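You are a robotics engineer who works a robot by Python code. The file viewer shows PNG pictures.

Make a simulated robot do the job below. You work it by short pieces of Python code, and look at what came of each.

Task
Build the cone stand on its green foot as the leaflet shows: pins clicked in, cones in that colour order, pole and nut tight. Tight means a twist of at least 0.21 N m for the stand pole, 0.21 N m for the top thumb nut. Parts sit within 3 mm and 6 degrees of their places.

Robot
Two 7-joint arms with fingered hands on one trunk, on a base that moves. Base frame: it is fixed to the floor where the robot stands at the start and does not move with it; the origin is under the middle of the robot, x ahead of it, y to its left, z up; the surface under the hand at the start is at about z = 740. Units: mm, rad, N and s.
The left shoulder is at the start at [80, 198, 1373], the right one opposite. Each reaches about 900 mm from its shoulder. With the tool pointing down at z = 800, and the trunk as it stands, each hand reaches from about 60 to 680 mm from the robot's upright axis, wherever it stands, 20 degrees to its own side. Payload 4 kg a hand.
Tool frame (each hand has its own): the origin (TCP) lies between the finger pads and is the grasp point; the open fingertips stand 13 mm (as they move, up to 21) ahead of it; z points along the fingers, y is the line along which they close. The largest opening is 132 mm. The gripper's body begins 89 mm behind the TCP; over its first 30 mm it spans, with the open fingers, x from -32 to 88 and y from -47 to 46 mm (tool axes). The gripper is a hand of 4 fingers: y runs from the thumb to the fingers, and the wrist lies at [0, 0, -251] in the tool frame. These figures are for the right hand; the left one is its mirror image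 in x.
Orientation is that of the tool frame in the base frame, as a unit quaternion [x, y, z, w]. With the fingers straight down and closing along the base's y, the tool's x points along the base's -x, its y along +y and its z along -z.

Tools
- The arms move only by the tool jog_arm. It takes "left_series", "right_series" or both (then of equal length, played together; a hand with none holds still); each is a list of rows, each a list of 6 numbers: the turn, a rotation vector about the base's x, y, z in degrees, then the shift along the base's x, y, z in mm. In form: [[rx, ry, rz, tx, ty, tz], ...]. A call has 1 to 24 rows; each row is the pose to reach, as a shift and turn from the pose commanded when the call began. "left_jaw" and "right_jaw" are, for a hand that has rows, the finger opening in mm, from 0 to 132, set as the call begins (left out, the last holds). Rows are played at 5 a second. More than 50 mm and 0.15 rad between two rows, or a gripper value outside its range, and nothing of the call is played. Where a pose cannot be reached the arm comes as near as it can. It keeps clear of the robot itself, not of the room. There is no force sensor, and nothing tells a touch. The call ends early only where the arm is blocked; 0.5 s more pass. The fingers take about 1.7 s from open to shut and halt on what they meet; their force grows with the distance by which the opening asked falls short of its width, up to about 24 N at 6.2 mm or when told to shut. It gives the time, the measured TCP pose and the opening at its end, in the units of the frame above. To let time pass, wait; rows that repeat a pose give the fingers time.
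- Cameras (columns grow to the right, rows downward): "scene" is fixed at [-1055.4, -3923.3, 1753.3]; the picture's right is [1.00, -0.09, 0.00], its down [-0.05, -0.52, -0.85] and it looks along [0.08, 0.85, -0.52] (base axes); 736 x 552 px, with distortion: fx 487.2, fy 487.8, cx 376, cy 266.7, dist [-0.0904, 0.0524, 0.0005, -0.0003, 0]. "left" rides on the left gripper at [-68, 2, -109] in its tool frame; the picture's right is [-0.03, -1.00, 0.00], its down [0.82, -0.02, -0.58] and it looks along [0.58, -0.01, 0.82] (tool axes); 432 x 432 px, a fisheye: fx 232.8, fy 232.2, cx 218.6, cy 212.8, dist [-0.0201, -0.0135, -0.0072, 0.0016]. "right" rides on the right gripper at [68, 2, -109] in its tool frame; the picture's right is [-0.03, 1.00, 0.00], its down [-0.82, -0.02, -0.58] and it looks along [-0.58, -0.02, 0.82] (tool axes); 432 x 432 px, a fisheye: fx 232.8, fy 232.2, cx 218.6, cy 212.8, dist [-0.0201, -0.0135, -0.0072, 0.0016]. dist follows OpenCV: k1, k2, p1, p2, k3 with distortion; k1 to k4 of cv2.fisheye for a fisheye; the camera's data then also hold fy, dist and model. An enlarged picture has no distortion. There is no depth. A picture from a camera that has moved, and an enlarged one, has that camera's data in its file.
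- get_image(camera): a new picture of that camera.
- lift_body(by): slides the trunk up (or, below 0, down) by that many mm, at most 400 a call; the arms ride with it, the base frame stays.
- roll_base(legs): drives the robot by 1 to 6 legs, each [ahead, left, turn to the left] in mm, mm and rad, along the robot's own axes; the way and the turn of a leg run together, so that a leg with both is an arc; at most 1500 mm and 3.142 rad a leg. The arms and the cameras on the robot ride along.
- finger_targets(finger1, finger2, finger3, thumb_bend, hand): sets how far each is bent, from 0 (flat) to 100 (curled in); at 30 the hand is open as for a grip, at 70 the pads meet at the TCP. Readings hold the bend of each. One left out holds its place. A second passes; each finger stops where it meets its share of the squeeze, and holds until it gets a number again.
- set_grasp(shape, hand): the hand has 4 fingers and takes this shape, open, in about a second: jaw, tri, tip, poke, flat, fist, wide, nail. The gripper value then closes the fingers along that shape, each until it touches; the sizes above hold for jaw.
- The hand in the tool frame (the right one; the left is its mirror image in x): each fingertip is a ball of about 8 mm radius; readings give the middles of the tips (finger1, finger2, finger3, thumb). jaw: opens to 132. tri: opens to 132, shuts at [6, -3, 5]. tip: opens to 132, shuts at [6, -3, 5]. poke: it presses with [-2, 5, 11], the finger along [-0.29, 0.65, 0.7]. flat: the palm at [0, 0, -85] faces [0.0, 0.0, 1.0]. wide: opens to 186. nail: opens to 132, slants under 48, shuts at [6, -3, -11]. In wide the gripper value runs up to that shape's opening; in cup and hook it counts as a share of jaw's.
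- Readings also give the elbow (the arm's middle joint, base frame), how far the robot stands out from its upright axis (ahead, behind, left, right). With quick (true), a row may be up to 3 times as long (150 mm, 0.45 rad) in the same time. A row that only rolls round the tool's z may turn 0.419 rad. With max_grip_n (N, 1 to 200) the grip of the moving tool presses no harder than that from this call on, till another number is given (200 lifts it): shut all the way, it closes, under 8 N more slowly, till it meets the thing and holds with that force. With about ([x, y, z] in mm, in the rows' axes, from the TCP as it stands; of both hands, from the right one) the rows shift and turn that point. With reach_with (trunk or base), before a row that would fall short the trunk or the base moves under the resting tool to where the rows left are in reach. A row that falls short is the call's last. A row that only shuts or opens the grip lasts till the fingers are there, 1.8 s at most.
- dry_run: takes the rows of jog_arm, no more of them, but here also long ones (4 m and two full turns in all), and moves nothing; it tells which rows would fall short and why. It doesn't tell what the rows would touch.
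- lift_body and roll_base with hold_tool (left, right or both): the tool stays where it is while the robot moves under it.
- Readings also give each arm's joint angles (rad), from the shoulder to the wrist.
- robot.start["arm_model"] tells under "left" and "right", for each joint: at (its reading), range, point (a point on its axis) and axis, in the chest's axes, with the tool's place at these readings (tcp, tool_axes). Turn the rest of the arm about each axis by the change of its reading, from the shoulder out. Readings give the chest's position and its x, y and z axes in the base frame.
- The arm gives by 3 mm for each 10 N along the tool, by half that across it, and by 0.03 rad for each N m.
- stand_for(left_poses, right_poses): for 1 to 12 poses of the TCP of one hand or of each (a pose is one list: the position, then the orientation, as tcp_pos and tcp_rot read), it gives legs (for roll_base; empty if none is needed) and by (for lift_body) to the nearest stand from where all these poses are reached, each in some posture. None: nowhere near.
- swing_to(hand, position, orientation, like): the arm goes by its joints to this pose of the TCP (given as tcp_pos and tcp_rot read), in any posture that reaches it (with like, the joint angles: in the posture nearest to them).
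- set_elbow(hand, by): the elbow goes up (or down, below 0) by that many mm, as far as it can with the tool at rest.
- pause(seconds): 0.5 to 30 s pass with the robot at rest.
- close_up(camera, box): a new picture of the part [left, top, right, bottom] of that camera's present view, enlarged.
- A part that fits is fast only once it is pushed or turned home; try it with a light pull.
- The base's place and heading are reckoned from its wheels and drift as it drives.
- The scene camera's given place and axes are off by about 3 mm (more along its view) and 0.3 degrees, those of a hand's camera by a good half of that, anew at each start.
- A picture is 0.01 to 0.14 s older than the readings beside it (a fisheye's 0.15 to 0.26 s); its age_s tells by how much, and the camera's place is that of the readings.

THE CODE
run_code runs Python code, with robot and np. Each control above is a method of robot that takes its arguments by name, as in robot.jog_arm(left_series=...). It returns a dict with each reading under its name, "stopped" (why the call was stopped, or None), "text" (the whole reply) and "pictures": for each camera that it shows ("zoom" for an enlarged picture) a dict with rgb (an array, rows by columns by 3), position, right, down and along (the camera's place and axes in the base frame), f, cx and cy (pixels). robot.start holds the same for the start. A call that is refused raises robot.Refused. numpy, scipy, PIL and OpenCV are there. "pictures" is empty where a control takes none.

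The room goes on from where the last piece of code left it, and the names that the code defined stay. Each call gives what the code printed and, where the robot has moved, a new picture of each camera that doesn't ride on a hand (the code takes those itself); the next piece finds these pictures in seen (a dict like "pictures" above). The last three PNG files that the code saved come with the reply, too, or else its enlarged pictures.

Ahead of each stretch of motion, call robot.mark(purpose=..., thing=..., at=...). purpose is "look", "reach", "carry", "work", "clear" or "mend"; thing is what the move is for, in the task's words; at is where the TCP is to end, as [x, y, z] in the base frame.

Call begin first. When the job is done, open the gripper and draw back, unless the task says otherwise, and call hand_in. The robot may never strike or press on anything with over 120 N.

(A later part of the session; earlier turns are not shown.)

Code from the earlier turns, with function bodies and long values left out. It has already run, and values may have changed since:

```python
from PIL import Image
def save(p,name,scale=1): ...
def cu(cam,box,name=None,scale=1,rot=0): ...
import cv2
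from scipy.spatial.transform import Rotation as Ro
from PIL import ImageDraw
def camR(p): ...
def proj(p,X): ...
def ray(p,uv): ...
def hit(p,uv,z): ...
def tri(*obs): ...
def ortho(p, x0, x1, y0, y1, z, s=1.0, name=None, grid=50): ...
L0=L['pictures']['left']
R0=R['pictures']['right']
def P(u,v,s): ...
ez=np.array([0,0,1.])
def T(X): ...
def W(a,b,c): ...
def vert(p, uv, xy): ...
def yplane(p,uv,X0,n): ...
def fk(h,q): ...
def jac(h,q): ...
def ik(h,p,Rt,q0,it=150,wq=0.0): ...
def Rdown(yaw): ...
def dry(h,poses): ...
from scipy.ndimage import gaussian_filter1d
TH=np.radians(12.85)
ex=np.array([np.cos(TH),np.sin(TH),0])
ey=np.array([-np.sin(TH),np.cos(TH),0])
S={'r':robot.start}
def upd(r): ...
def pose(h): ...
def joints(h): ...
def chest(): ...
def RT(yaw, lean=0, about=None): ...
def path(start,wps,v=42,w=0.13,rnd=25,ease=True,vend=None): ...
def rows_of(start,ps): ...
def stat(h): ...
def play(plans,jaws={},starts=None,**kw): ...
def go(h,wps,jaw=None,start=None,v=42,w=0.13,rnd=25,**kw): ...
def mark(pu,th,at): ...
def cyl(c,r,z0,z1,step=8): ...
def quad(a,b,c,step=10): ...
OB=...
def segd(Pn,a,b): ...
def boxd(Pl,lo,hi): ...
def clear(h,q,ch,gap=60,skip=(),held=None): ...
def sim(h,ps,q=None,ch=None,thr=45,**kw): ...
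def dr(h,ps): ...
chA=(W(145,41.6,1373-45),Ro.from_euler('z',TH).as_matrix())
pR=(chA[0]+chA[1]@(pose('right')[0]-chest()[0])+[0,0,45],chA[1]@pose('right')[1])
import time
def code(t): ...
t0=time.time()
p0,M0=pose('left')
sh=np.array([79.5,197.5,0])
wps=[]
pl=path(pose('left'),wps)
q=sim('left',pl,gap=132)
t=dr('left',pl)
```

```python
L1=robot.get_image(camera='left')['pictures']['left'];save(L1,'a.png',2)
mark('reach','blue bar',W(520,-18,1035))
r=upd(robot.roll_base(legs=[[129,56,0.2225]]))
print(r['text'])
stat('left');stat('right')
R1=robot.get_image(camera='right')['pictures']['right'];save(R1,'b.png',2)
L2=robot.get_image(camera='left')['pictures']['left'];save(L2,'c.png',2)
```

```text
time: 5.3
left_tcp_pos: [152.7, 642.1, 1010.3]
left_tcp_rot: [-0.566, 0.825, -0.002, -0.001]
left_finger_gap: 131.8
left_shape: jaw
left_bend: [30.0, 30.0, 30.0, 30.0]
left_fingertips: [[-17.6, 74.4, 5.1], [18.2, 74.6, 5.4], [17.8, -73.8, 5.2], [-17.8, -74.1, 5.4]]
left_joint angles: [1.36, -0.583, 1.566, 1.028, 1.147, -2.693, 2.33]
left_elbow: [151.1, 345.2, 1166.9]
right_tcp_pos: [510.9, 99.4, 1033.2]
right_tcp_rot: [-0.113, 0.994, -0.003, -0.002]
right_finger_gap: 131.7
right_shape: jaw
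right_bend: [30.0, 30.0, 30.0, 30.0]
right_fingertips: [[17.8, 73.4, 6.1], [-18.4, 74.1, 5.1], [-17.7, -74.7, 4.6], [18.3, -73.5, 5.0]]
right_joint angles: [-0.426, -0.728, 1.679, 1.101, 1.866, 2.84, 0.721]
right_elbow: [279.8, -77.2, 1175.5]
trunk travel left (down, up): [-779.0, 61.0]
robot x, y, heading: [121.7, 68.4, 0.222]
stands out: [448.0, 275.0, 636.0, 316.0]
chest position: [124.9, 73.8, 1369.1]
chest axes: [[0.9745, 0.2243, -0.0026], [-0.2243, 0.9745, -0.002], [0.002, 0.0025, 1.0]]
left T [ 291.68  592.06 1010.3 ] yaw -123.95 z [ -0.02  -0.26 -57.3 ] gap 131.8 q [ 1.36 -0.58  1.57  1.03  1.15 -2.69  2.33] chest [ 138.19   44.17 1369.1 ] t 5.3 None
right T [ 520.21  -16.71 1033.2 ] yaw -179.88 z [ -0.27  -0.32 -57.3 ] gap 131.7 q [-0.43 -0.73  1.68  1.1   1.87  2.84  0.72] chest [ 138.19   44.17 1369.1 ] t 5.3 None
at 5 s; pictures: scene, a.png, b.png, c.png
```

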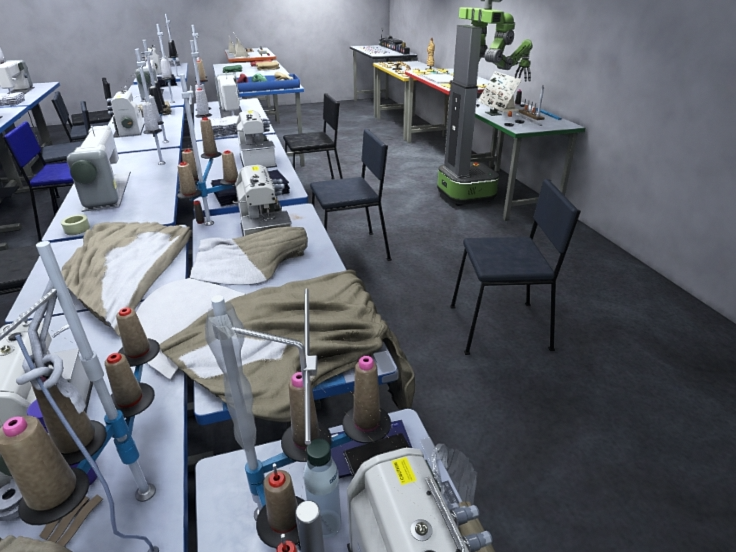

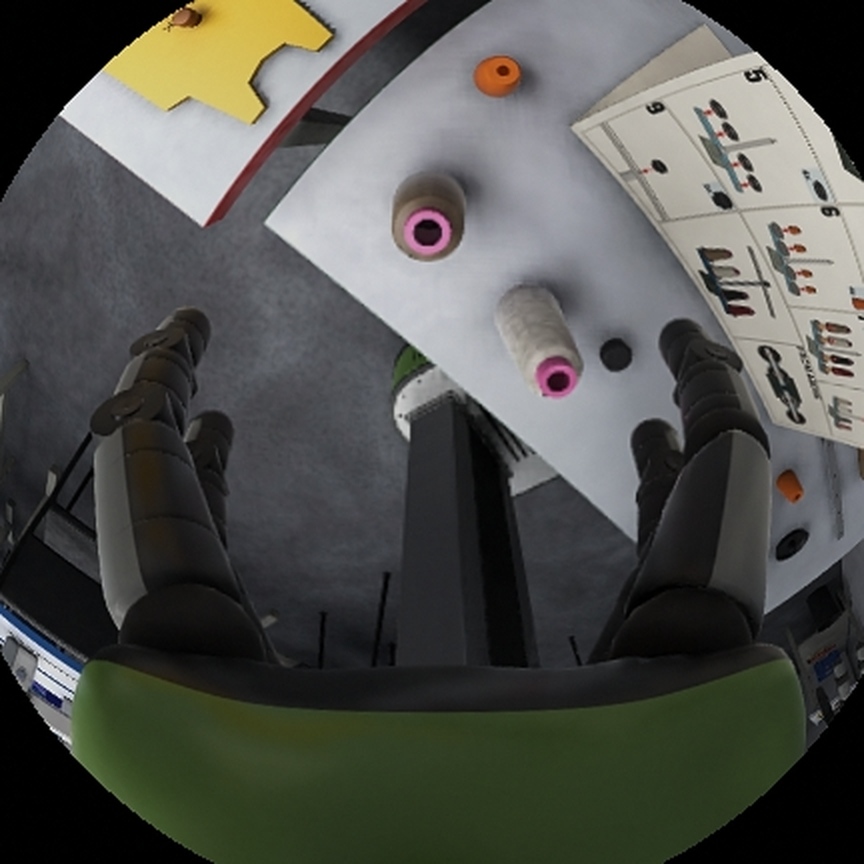

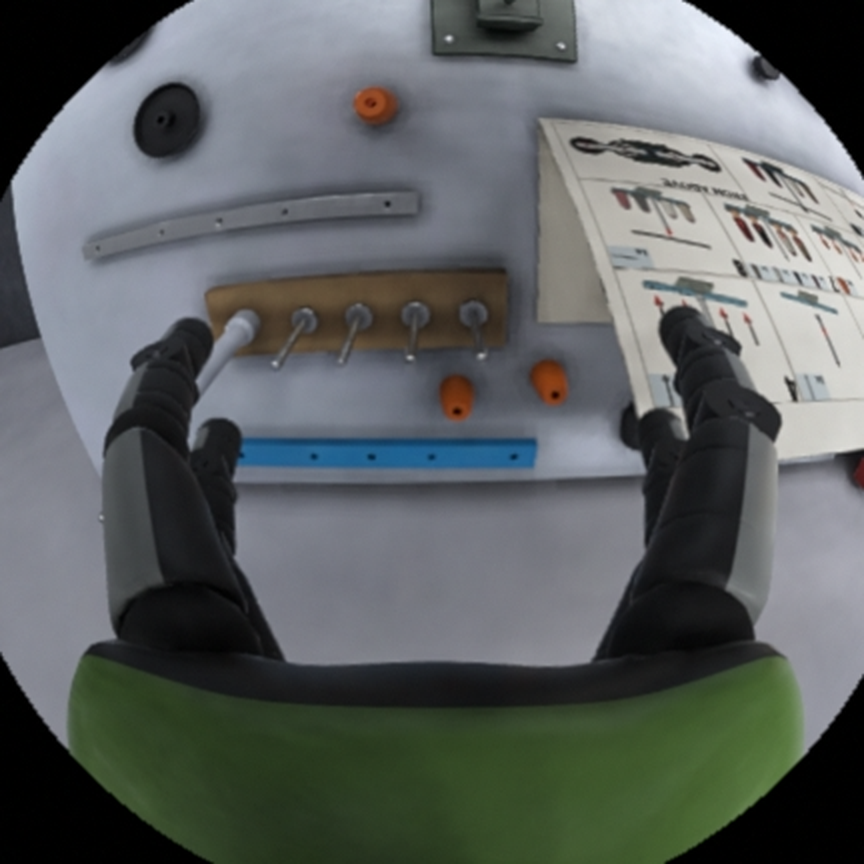

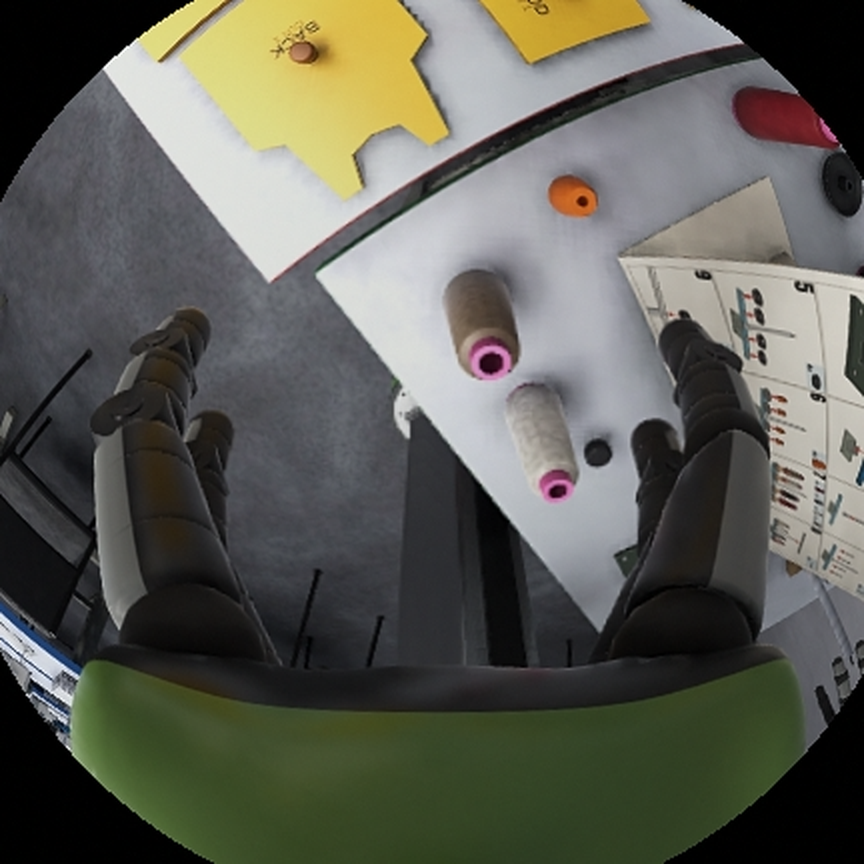

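```python
from scipy.ndimage import map_coordinates
from scipy.optimize import minimize
CAL={'left':np.zeros(6),'right':np.zeros(6)}
def calp(p,h=None,c=None):
    h=h or p['hand'];c=CAL[h] if c is None else c
    q=dict(p);raw=p.get('raw') or {k:np.array(p[k],float) for k in ('position','right','down','along')};q['raw']=raw
    M=p['tool'][1];dR=Ro.from_rotvec(M@c[3:]/1000).as_matrix()
    q['position']=raw['position']+M@c[:3]
    for k in ('right','down','along'): q[k]=dR@raw[k]
    return q
def full(h):
    p=dict(robot.get_image(camera=h)['pictures'][h]);p['hand']=h;p['tool']=pose(h);return calp(p)
def look(h,X,half=36,F=None):
    if h=='scene':
        uv=proj(robot.start['pictures']['scene'],X);return cu('scene',[uv[0]-half,uv[1]-half*.75,uv[0]+half,uv[1]+half*.75])
    F=F or full(h);uv=np.clip(proj(F,X),half,432-half)
    p=dict(cu(h,[uv[0]-half,uv[1]-half,uv[0]+half,uv[1]+half]));p['hand']=h;p['tool']=pose(h);return calp(p)
def orthoT(p,c,half,s=None,grid=None,gain=1,gam=1,circ=()):
    hx,hy=(half,half) if np.isscalar(half) else half
    s=s or 200/max(hx,hy)
    xs=np.arange(c[0]+hx,c[0]-hx,-1/s);ys=np.arange(c[1]+hy,c[1]-hy,-1/s)
    X,Y=np.meshgrid(xs,ys,indexing='ij')
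    uv=proj(p,X[...,None]*ex+Y[...,None]*ey+c[2]*ez).astype(np.float32)
    a=cv2.remap(p['rgb'],uv[...,0],uv[...,1],cv2.INTER_CUBIC)
    a=np.clip(255*(a/255.)**gam*gain,0,255).astype(np.uint8)
    im=Image.fromarray(a);d=ImageDraw.Draw(im,'RGBA')
    if grid:
        for x in np.arange(np.ceil(xs[-1]/grid)*grid,xs[0],grid):
            d.line([(0,(xs[0]-x)*s),(im.width,(xs[0]-x)*s)],fill=(255,0,0,60));d.text((2,(xs[0]-x)*s),str(int(x)),fill=(255,255,0,255))
        for y in np.arange(np.ceil(ys[-1]/grid)*grid,ys[0],grid):
            d.line([((ys[0]-y)*s,0),((ys[0]-y)*s,im.height)],fill=(255,0,0,60));d.text(((ys[0]-y)*s+2,2),str(int(y)),fill=(255,255,0,255))
    for (x,y,r) in circ:
        u,v=(ys[0]-y)*s,(xs[0]-x)*s
        for a_ in np.linspace(0,2*np.pi,36,endpoint=False):
            uu,vv=u+r*s*np.cos(a_),v+r*s*np.sin(a_);d.ellipse([uu-1,vv-1,uu+1,vv+1],fill=(0,255,0,255))
        d.line([(u-4,v),(u+4,v)],fill=(0,255,0,255));d.line([(u,v-4),(u,v+4)],fill=(0,255,0,255))
    return im
TILES=[]
def tile(im,label=''):
    if isinstance(im,dict): im=Image.fromarray(im['rgb'])
    im=im.copy();ImageDraw.Draw(im).text((4,im.height-14),label,fill=(255,60,255));TILES.append(im)
def show(name='a.png',cols=3):
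    if not TILES:return
    w=max(i.width for i in TILES);h=max(i.height for i in TILES);cols=min(cols,len(TILES));n=-(-len(TILES)//cols)
    o=Image.new('RGB',(w*cols,h*n))
    for k,i in enumerate(TILES):o.paste(i,(k%cols*w,k//cols*h))
    o.save(name);TILES.clear()
def fitc(p,c,r,search=5,dr=0.6,label='',gam=1,arc=None,tl=True,sign=0):
    # circle of about radius r, lying level at height c[2], near table point c
    a=(p['rgb']/255.)**gam;a=cv2.GaussianBlur(a.astype(np.float32),(0,0),0.7)
    an=np.linspace(0,2*np.pi,72,endpoint=False) if arc is None else np.radians(np.linspace(arc[0],arc[1],60))
    U=np.cos(an)[:,None]*ex+np.sin(an)[:,None]*ey
    px=np.linalg.norm(proj(p,W(*c)+ex)-proj(p,W(*c)))/2+np.linalg.norm(proj(p,W(*c)+ey)-proj(p,W(*c)))/2
    e=max(0.15,1.0/px)
    def sc(V):
        V=np.atleast_2d(V);C=V[:,0:1]*ex+V[:,1:2]*ey+c[2]*ez
        o=[]
        for s_ in (-e,e):
            uv=proj(p,C[:,None,:]+U[None]*(V[:,2]+s_)[:,None,None]).astype(np.float32)
            o.append(np.stack([map_coordinates(a[...,k],[uv[...,1],uv[...,0]],order=1,mode='nearest') for k in range(3)],-1))
        d=o[1]-o[0]
        g=np.linalg.norm(d,axis=-1) if sign==0 else np.maximum(sign*d.mean(-1),0)
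        return np.sqrt(g+1e-6).mean(1)
    stp=max(e,search/14);g=np.arange(-search,search+1e-6,stp)
    V=np.array([(c[0]+i,c[1]+j,rr) for i in g for j in g for rr in ([r] if dr==0 else [r-dr/2,r,r+dr/2])])
    v0=V[np.argmax(sc(V))]
    f=lambda v:-sc([v[0],v[1],np.clip(v[2],r-dr,r+dr)])[0]
    v=minimize(f,v0,method='Nelder-Mead',options=dict(initial_simplex=np.vstack([v0,v0+np.eye(3)*e]),xatol=0.02,fatol=1e-5)).x
    v[2]=np.clip(v[2],r-dr,r+dr)
    if tl: tile(orthoT(p,(v[0],v[1],c[2]),max(r*1.5,r+7),circ=[v],gam=gam),'%s %.1f %.1f r%.2f'%(label,*v))
    print(label,'%.2f %.2f z%.1f r%.2f'%(v[0],v[1],c[2],v[2]))
    return np.array([v[0],v[1],c[2]])
OBS=[]
def ob(name,p,c): OBS.append((name,p,proj(p,W(*c))));return c
F=full('right')
for n,y in dict(b2=-160,b3=-95,b4=-30,b5=60).items():
    p=look('right',W(762,y,755),F=F);ob(n,p,fitc(p,(762,y,755),4.3,7,1,n))
for n,c in dict(or1=(412,-64.5,781),or2=(688,-3.5,781),or3=(680,91,781),g3=(496.5,-213,751),g5=(499,-58.5,751)).items():
    p=look('right',W(*c),F=F);ob(n,p,fitc(p,c,4.3 if n[0]=='o' else 3,8,1,n))
for n,c in dict(s_fr=(354.3,-4.4,748.5),s_fl=(354.3,87.6,748.5)).items():
    p=look('right',W(*c),F=F);ob(n,p,fitc(p,c,4.7,8,1,n))
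show(cols=4)
```

```text
b2 762.40 -156.88 z755.0 r4.35
b3 763.48 -92.56 z755.0 r4.36
b4 764.62 -28.24 z755.0 r4.37
b5 766.51 60.88 z755.0 r4.33
or1 414.10 -63.22 z781.0 r4.36
or2 689.33 -1.36 z781.0 r4.35
or3 672.50 89.35 z781.0 r4.35
g3 498.43 -210.97 z751.0 r3.34
g5 501.52 -57.24 z751.0 r2.85
s_fr 356.02 -4.33 z748.5 r4.27
s_fl 355.44 87.21 z748.5 r4.29
at 5 s; pictures: a.png
```

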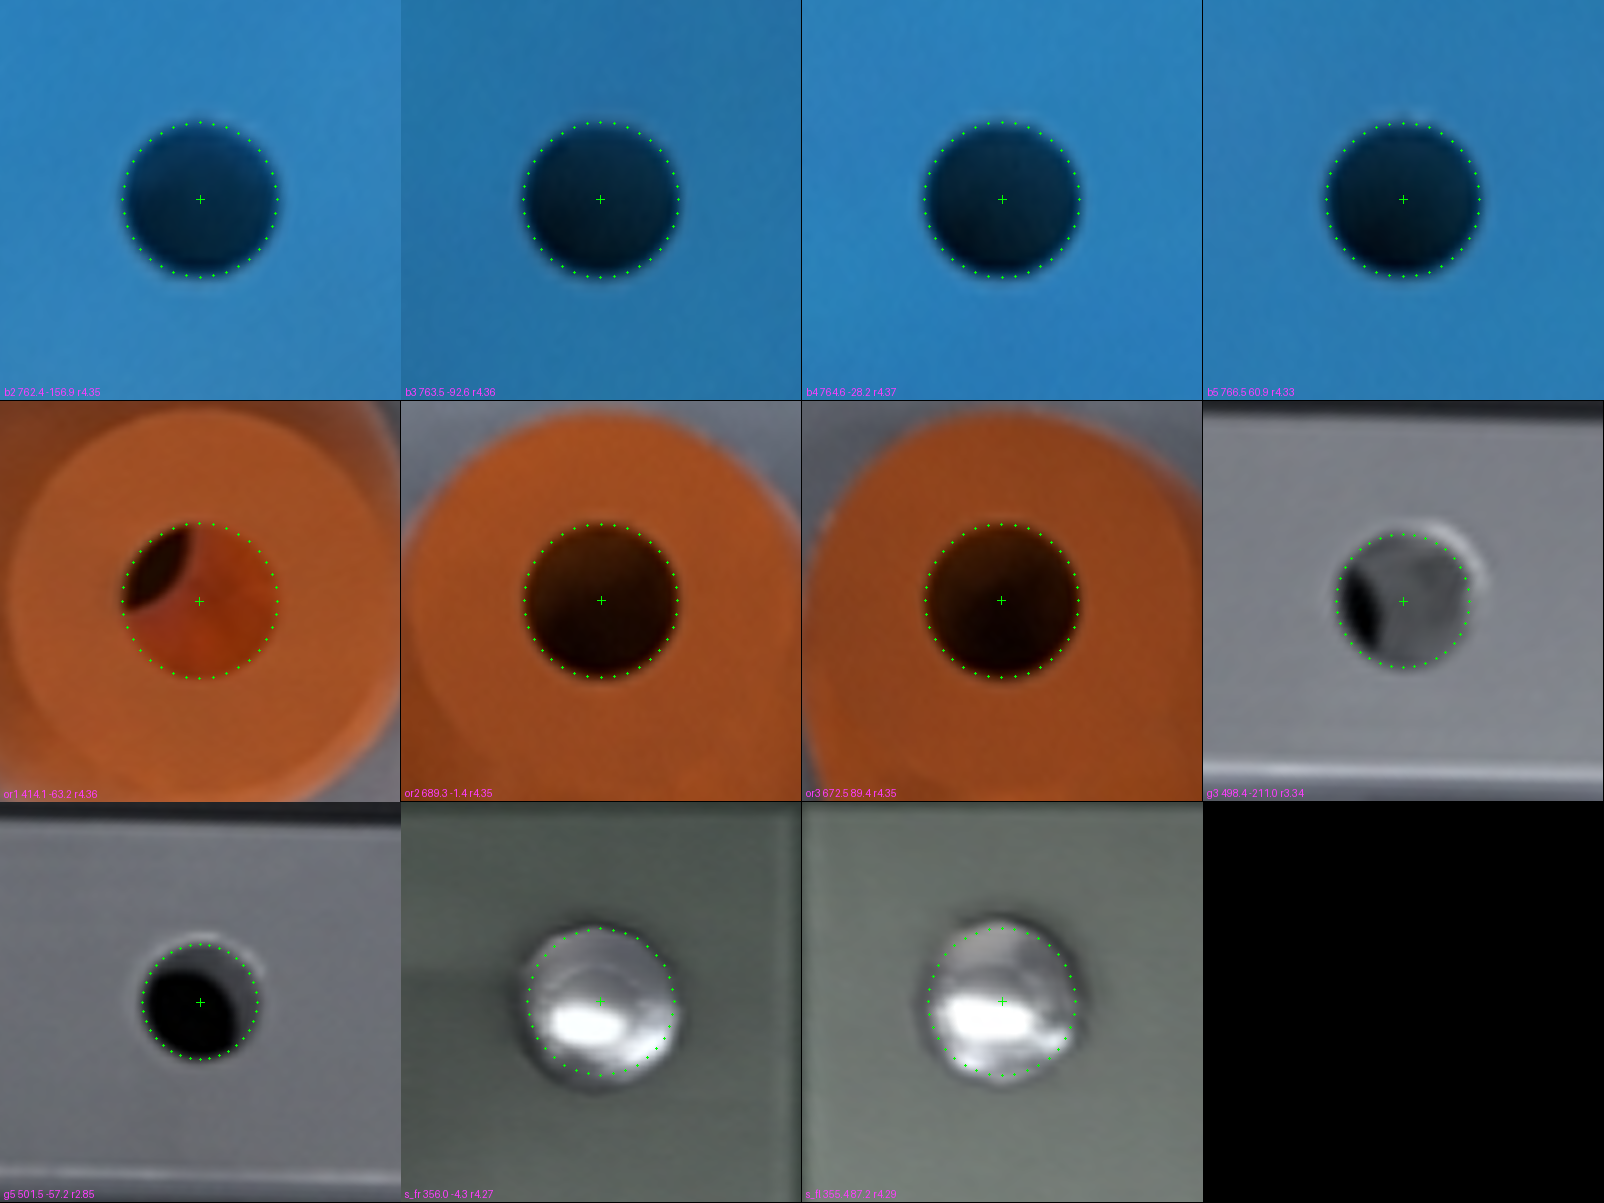

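```python
Rbar=RT(-91.08,-5,ey)
print(T(Rbar[:,2]))
pl=path(pose('right'),[(W(620,-55,1010),RT(-135,-2,ey)),(W(725,-90,915),Rbar),(W(745,-92.6,855),Rbar)])
q=sim('right',pl,gap=60,thr=70);t=dr('right',pl)
ch=chest();ch2=(ch[0]-[0,0,45],ch[1])
pl2=path((pl[-1][0]-[0,0,45],Rbar),[(W(762,-92.6,765),Rbar)])
sim('right',pl2,q=q,ch=ch2,gap=50,thr=70)
```

```text
[ 0.09  0.   -1.  ]
right 15 rows; ik err 0.0 q [-0.12  0.26  0.78  0.49  2.6   1.74 -0.39] {'leaflet': (46, 'fing', 1), 'wall': (23, 'fing', 14), 'pole': (54, 'cam', 9)}
every row is in reach
right 2 rows; ik err 0.1 q [-0.12  0.47  0.52  0.39  2.69  1.53 -0.31] {'wall': (7, 'fing', 1), 'pole': (47, 'fore', 1)}
at 5 s; pictures: scene
```

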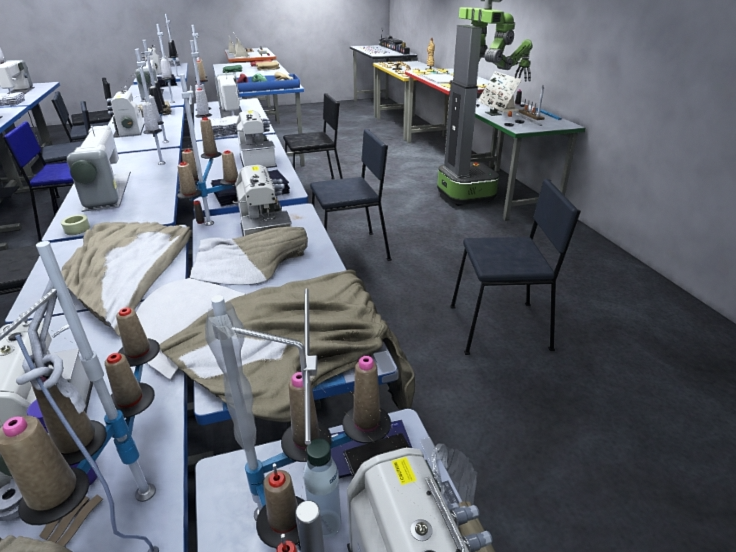

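```python
mark('reach','blue bar',W(745,-92.6,810))
play({'right':pl},{'right':48})
r=upd(robot.lift_body(by=-45));stat('right');stat('left')
print(r['right_fingertips'])
F=full('right');save(F,'b.png',2)
for n,c in dict(b2=(762.4,-157,755),b3=(763.5,-92.6,755),b4=(764.6,-28,755),b5=(766.5,61,755),b1=(760.7,-246,755)).items():
    p=look('right',W(*c),F=F);ob(n,p,fitc(p,c,4.35,5,.5,n))
for n,c in dict(or2=(689.3,-1.4,781),or3=(672.5,89.4,781)).items():
    p=look('right',W(*c),F=F);ob(n,p,fitc(p,c,4.35,5,.5,n))
show(cols=4)
save(look('scene',W(745,-92.6,930),45),'c.png',1.5)
```

```text
right T [742.72 -95.68 854.6 ] yaw -90.97 z [  4.62   0.42 -57.11] gap 46.6 q [-0.11  0.26  0.76  0.54  2.59  1.78 -0.42] chest [ 136.88   41.6  1366.3 ] t 9.2 None
right T [742.25 -96.39 809.1 ] yaw -90.97 z [  4.62   0.42 -57.11] gap 46.6 q [-0.11  0.26  0.76  0.53  2.6   1.76 -0.41] chest [ 136.84   42.33 1323.9 ] t 10.4 None
left T [291.56 590.65 965.1 ] yaw -123.95 z [  0.19  -0.17 -57.3 ] gap 131.8 q [ 1.36 -0.58  1.56  1.03  1.15 -2.69  2.33] chest [ 136.84   42.33 1323.9 ] t 10.4 None
[[17.6, 31.7, 5.5], [-18.4, 32.0, 4.5], [-18.0, -31.9, 5.5], [17.9, -32.1, 5.1]]
b2 764.66 -161.78 z755.0 r4.45
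b3 766.07 -97.29 z755.0 r4.44
b4 767.58 -32.96 z755.0 r4.43
b5 769.60 55.94 z755.0 r4.38
b1 765.02 -250.07 z755.0 r4.07
or2 692.19 -6.29 z781.0 r4.37
or3 675.67 83.88 z781.0 r4.31
at 10 s; pictures: scene, b.png, a.png, c.png
```

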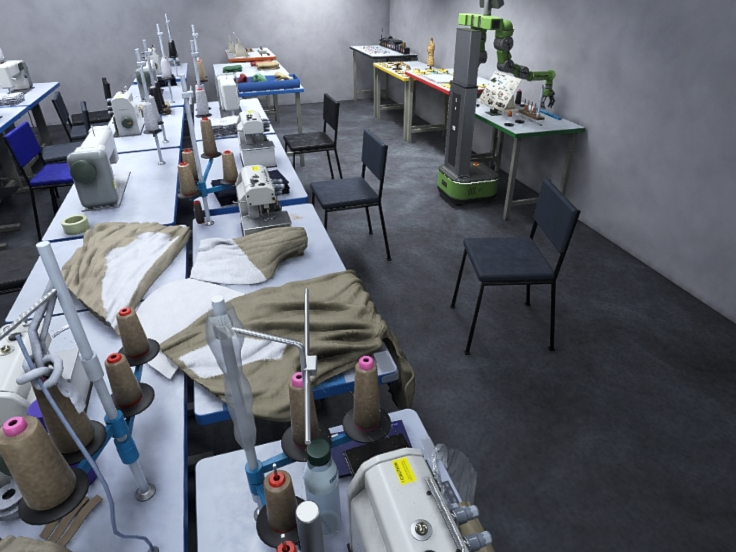

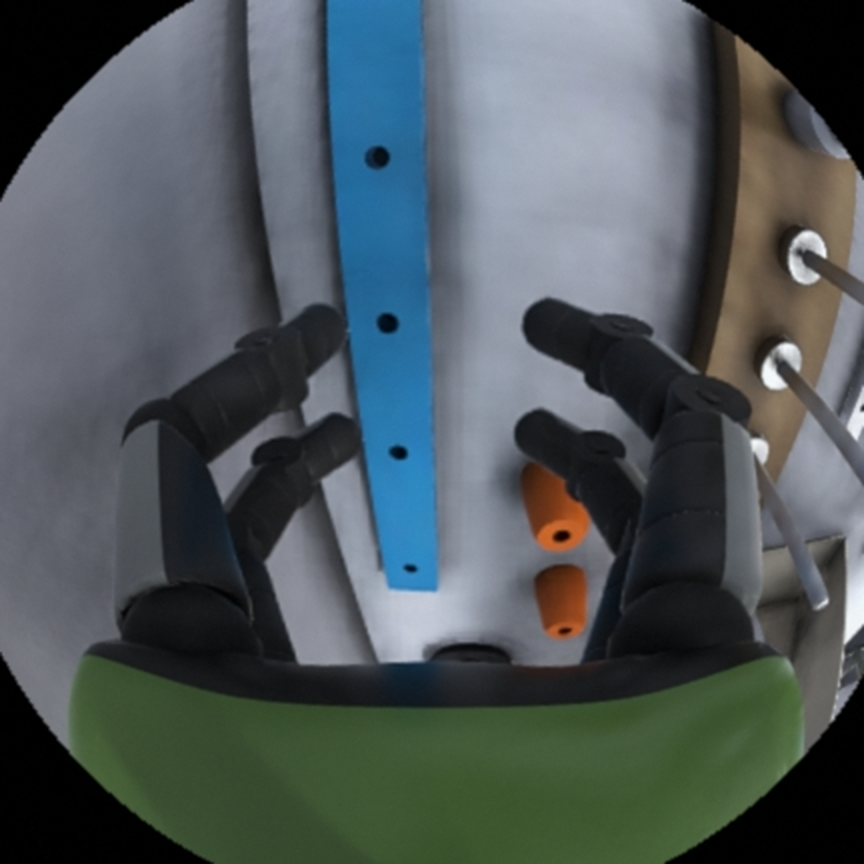

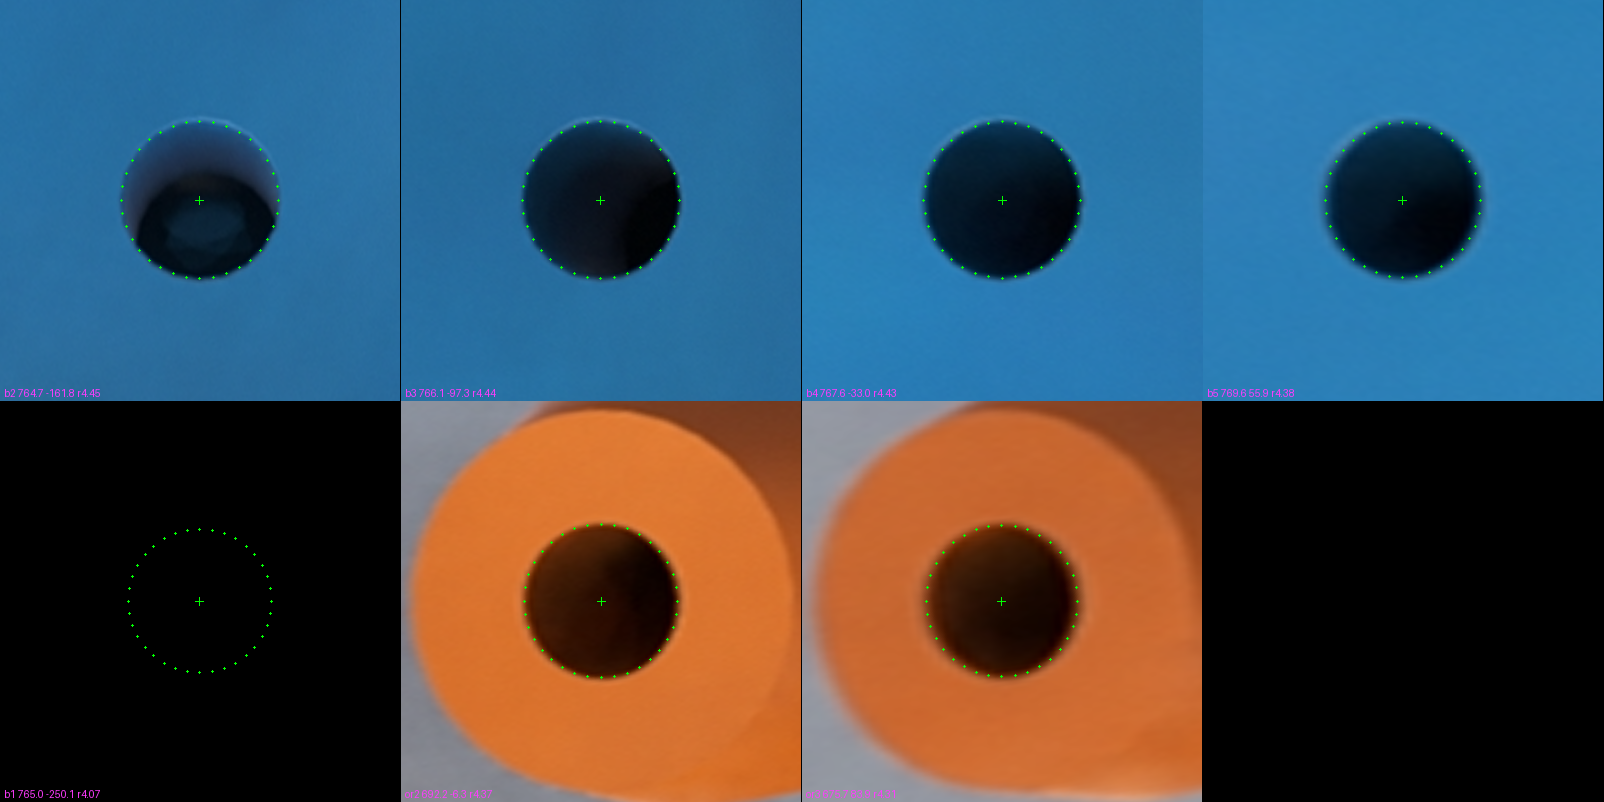

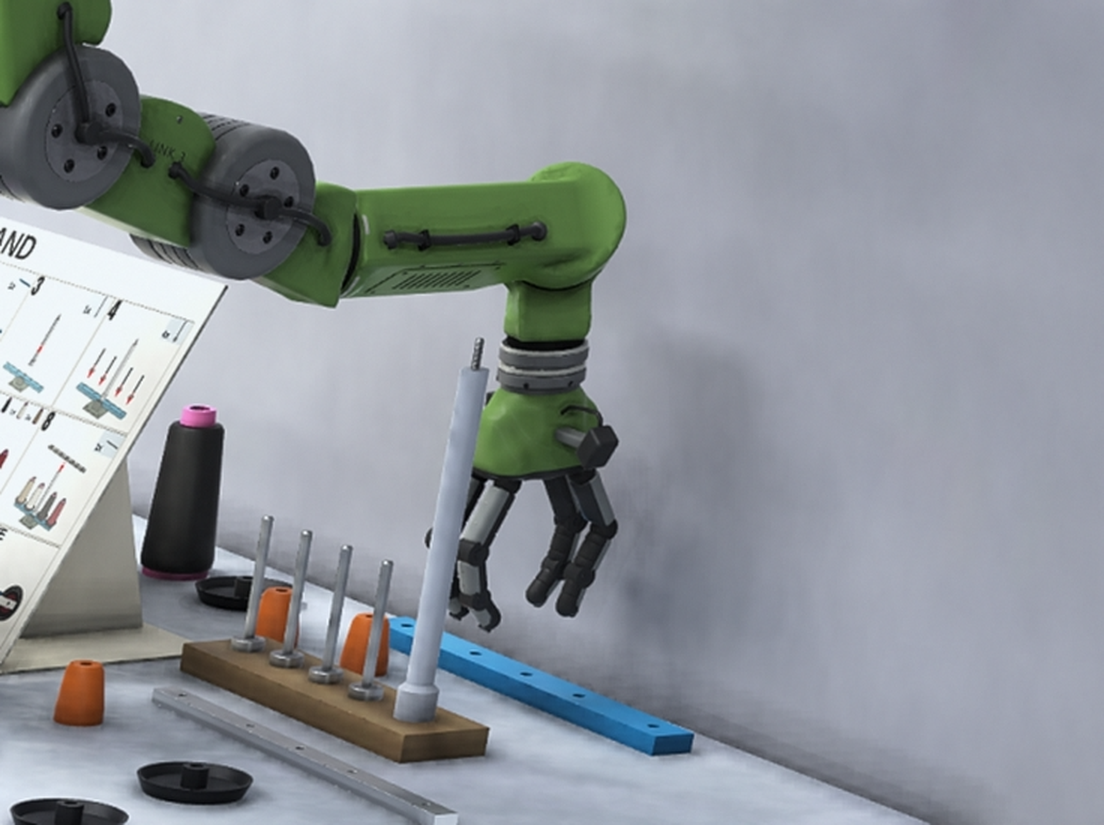

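```python
OBS[:]=[o for o in OBS if o[0]!='b1']
p=look('right',W(800,-140,745),70,F=F)
orthoT(p,(790,-140,740.5),(60,60),s=7,grid=10).save('a.png')
Sk=look('scene',W(770,-96,850),22)
im=Image.fromarray(Sk['rgb']).resize((1472,1100),Image.LANCZOS);d=ImageDraw.Draw(im)
pp,M=pose('right')
def dot(d,p,X,s,c='red',r=3):
    u,v=(proj(p,X)+.5)*s-.5;d.ellipse([u-r,v-r,u+r,v+r],outline=c,fill=c)
for t_ in S['r']['right_fingertips']: dot(d,Sk,pp+M@np.array(t_),2)
for y in (-40,-50,-60,-70):
    for z in (-20,-40,-60,-80): dot(d,Sk,pp+M@np.array([18,y,z]),2,'yellow',2)
for c in [(764.66,-161.78),(766.07,-97.29),(767.58,-32.96),(769.6,55.94)]: dot(d,Sk,W(*c,755),2)
im.save('b.png')
Sw=look('scene',W(820,-520,730),18);save(Sw,'c.png',1.5)
```

```text
at 10 s; pictures: a.png, b.png, c.png
```

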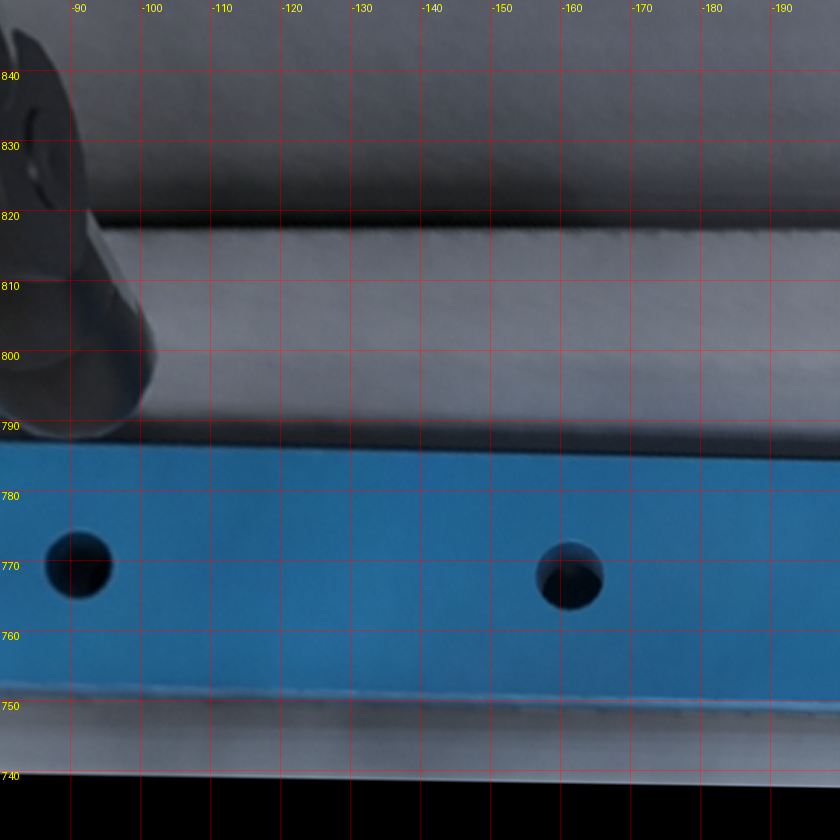

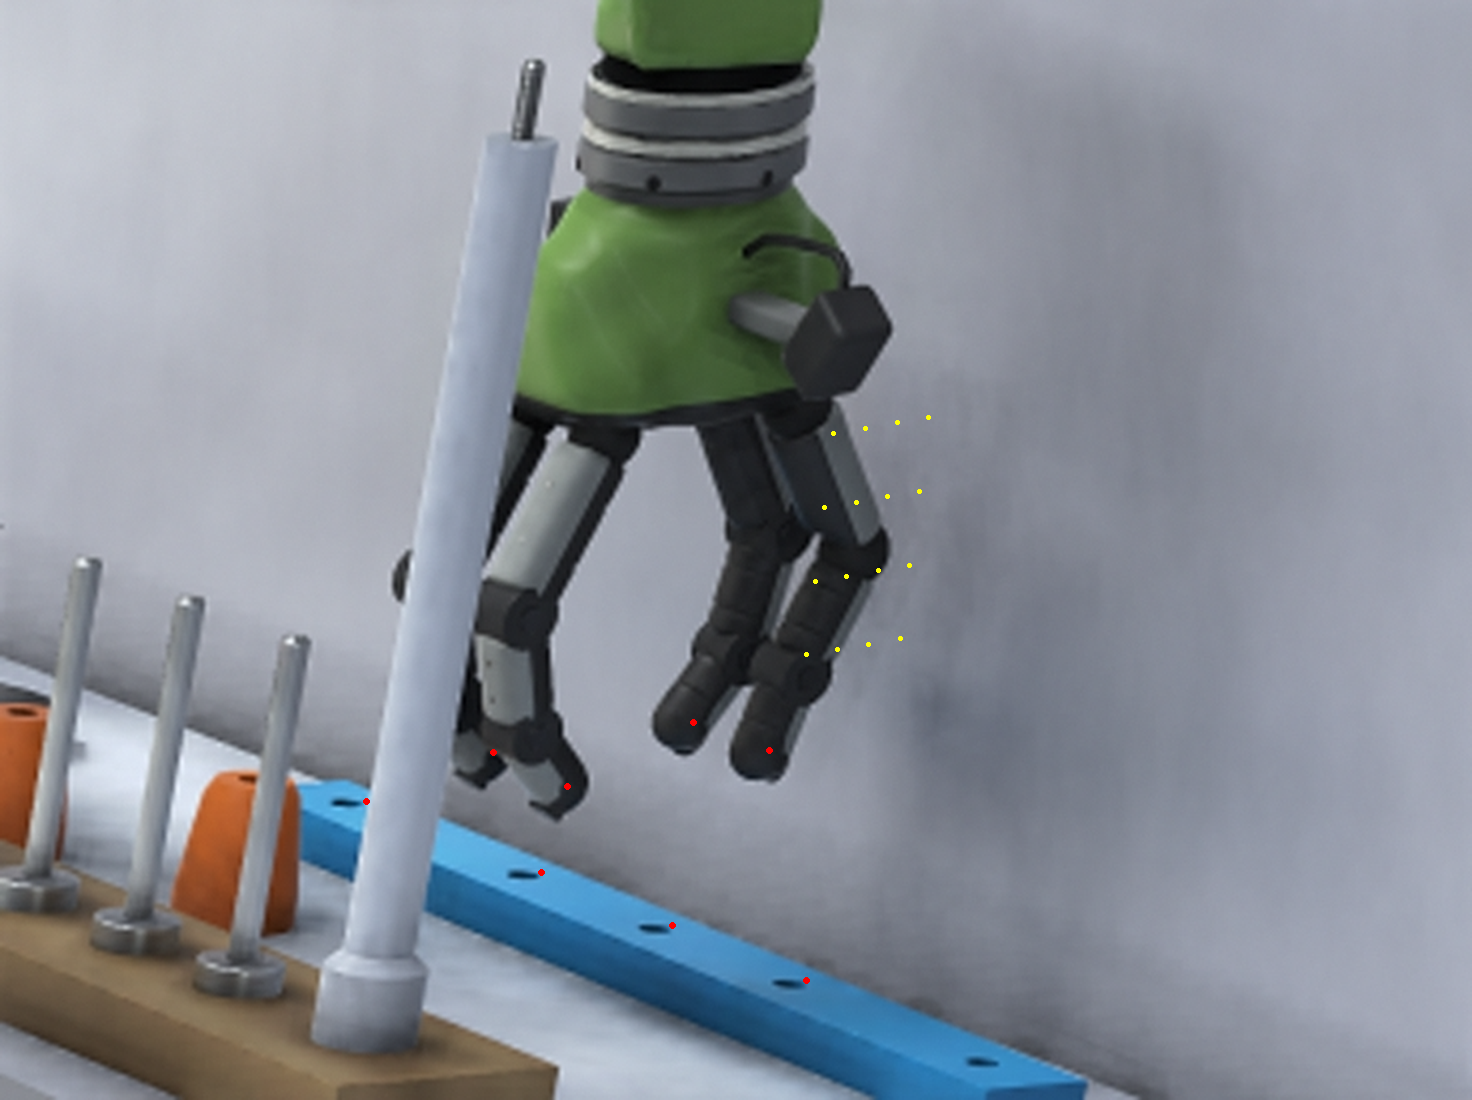

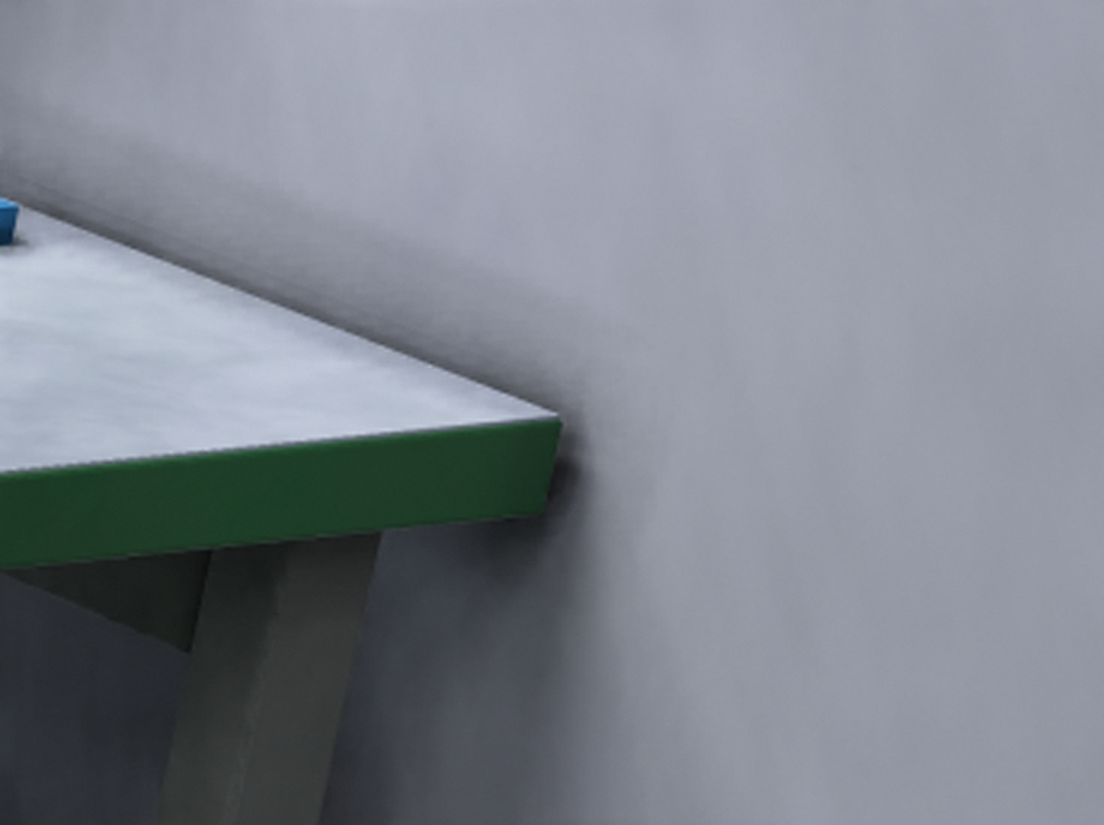

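```python
def sph_outline(p,C,r,n=60):
    o=np.array(p['position']);d=C-o;L=np.linalg.norm(d);d/=L
    a=np.cross(d,p['down']);a/=np.linalg.norm(a);b=np.cross(d,a)
    an=np.linspace(0,2*np.pi,n,endpoint=False)
    return proj(p,C+(np.cos(an)[:,None]*a+np.sin(an)[:,None]*b)*r*L/np.sqrt(L*L-r*r))
def overlay(p,curves,s=1,gam=1,col=(0,255,0)):
    a=np.clip(255*(p['rgb']/255.)**gam,0,255).astype(np.uint8)
    im=Image.fromarray(a);im=im.resize((int(im.width*s),int(im.height*s)),Image.LANCZOS);d=ImageDraw.Draw(im)
    for c in curves:
        for u,v in (np.atleast_2d(c)+.5)*s-.5: d.ellipse([u-1,v-1,u+1,v+1],fill=col)
    return im
TP={}
pp,M=pose('right')
for i,t_ in enumerate([(18,32,5),(-18,32,5),(-18,-32,5),(18,-32,5)]):
    C=pp+M@np.array(t_);p=look('right',C,30,F=F);TP[i]=(p,t_);tile(overlay(p,[sph_outline(p,C,8),proj(p,C)],gam=0.6),str(t_))
pp,M=pose('left');FL=full('left')
for i,t_ in enumerate([(18,74,5),(-18,74,5),(-18,-74,5),(18,-74,5)]):
    C=pp+M@np.array(t_);p=look('left',C,30,F=FL);TP[4+i]=(p,t_);tile(overlay(p,[sph_outline(p,C,8),proj(p,C)],gam=0.6),str(t_))
show(cols=4)
print(pose('right')[1].T@(F['position']-pose('right')[0]),pose('right')[1].T@camR(F).T)
print(pose('left')[1].T@(FL['position']-pose('left')[0]),pose('left')[1].T@camR(FL).T)
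```

```text
[  69.76    1.78 -110.81] [[-0.03 -0.82 -0.58]
 [ 1.   -0.02 -0.02]
 [ 0.   -0.58  0.82]]
[ -66.88    3.79 -110.06] [[-0.02  0.82  0.58]
 [-1.   -0.02 -0.01]
 [ 0.   -0.58  0.82]]
at 10 s; pictures: a.png
```

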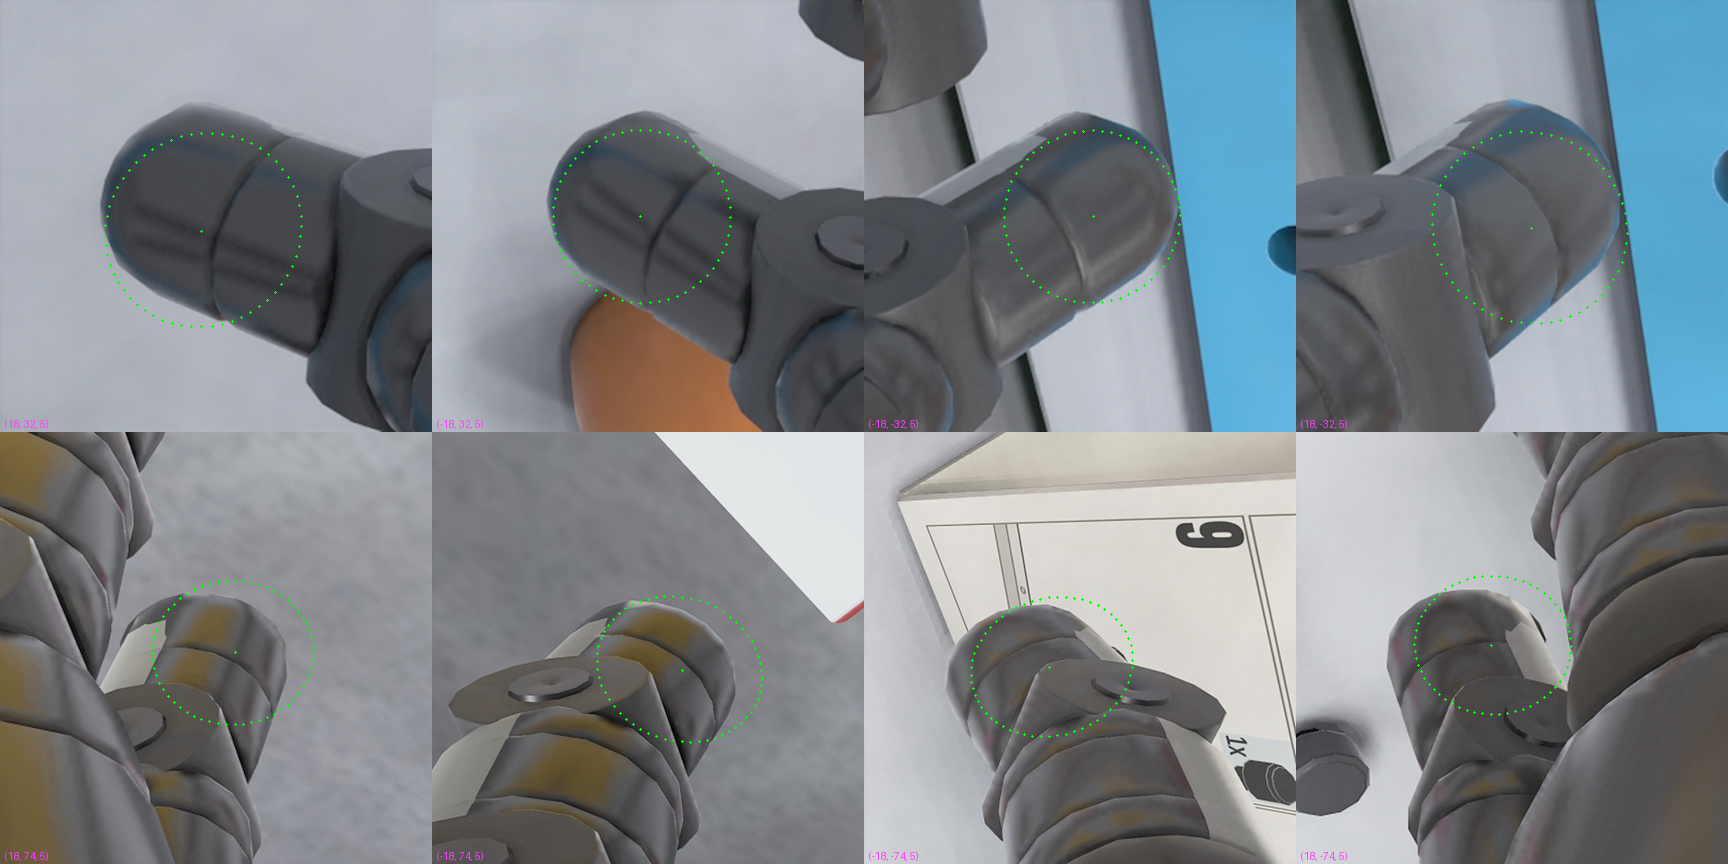

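```python
r=robot.get_image(camera='right');print(r.keys())
r=robot.dry_run(right_series=[[0,0,0,0,0,1]]);print(r.keys())
r=upd(robot.pause(seconds=0.5));stat('right');stat('left')
for h in ('right','left'):
    G=full(h);print(h,pose(h)[1].T@(G['position']-pose(h)[0]),T(G['position']),r[h+'_tcp_rot']);print(np.round(pose(h)[1].T@camR(G).T,4).tolist())
print(T(F['position']),T(FL['position']))
for h,G in (('right',R0),('left',L0)):
    M=Ro.from_quat(robot.start[h+'_tcp_rot']).as_matrix();print(h,M.T@(G['position']-robot.start[h+'_tcp_pos']));print(np.round(M.T@camR(G).T,4).tolist())
```

```text
dict_keys(['stopped', 'text', 'taken', 'pictures'])
dict_keys(['stopped', 'text', 'every row is in reach', 'right fingertips at the last pose, as now bent (base frame)', 'pictures'])
right T [741.64 -97.28 810.6 ] yaw -90.97 z [  4.62   0.42 -57.11] gap 46.6 q [-0.11  0.26  0.76  0.53  2.6   1.76 -0.41] chest [ 137.25   42.34 1323.9 ] t 10.9 None
left T [292.   590.76 965.  ] yaw -124.04 z [  0.04  -0.11 -57.3 ] gap 131.8 q [ 1.36 -0.58  1.56  1.03  1.15 -2.69  2.33] chest [ 137.25   42.34 1323.9 ] t 10.9 None
right [  67.76    0.73 -109.61] [ 730.93 -165.81  919.2 ] [0.776, -0.63, 0.022, -0.034]
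[[-0.0267, -0.8162, -0.5771], [0.9996, -0.0207, -0.0171], [0.002, -0.5774, 0.8165]]
left [ -66.85    4.12 -109.98] [ 325.92  648.66 1074.9 ] [-0.565, 0.825, -0.001, 0.0]
[[-0.024, 0.8161, 0.5774], [-0.9997, -0.0189, -0.0148], [-0.0012, -0.5776, 0.8163]]
[ 730.37 -166.91  918.8 ] [ 325.39  648.58 1075.1 ]
right [  68.52    0.94 -108.86]
[[-0.0277, -0.8147, -0.5792], [0.9996, -0.0228, -0.0157], [-0.0005, -0.5794, 0.815]]
left [ -67.1    3.3 -108. ]
[[-0.0242, 0.8157, 0.578], [-0.9997, -0.0197, -0.014], [-0.0001, -0.5782, 0.8159]]
at 11 s; pictures: scene
```

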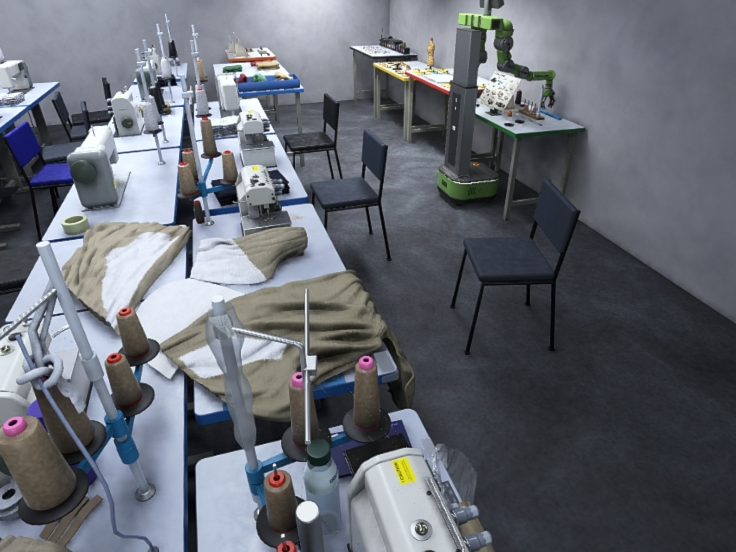

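```python
for k in range(3):
    G=full('right');print(T(G['position']),np.round(G['along'],4).tolist())
old=[o for o in OBS if o[0]=='b3'][-1]
p=look('right',W(763.5,-92.6,755),F=F)
c=fitc(p,(766,-97,755),4.35,3,.5,'b3',tl=False)
uv=proj(p,W(*c));print((uv-[p['cx'],p['cy']])/p['f']*150,(old[2]-[old[1]['cx'],old[1]['cy']])/old[1]['f']*150)
print(T(p['position']),T(old[1]['position']))
```

```text
[ 730.93 -165.81  919.2 ] [-0.0393, 0.5887, -0.8074]
[ 730.93 -165.81  919.2 ] [-0.0393, 0.5887, -0.8074]
[ 730.93 -165.81  919.2 ] [-0.0393, 0.5887, -0.8074]
b3 766.51 -95.78 z755.0 r4.45
[-15.98 -33.56] [-16.25 -33.67]
[ 730.93 -165.81  919.2 ] [ 730.37 -166.91  918.8 ]
at 11 s; pictures: 197_zoom.png
```

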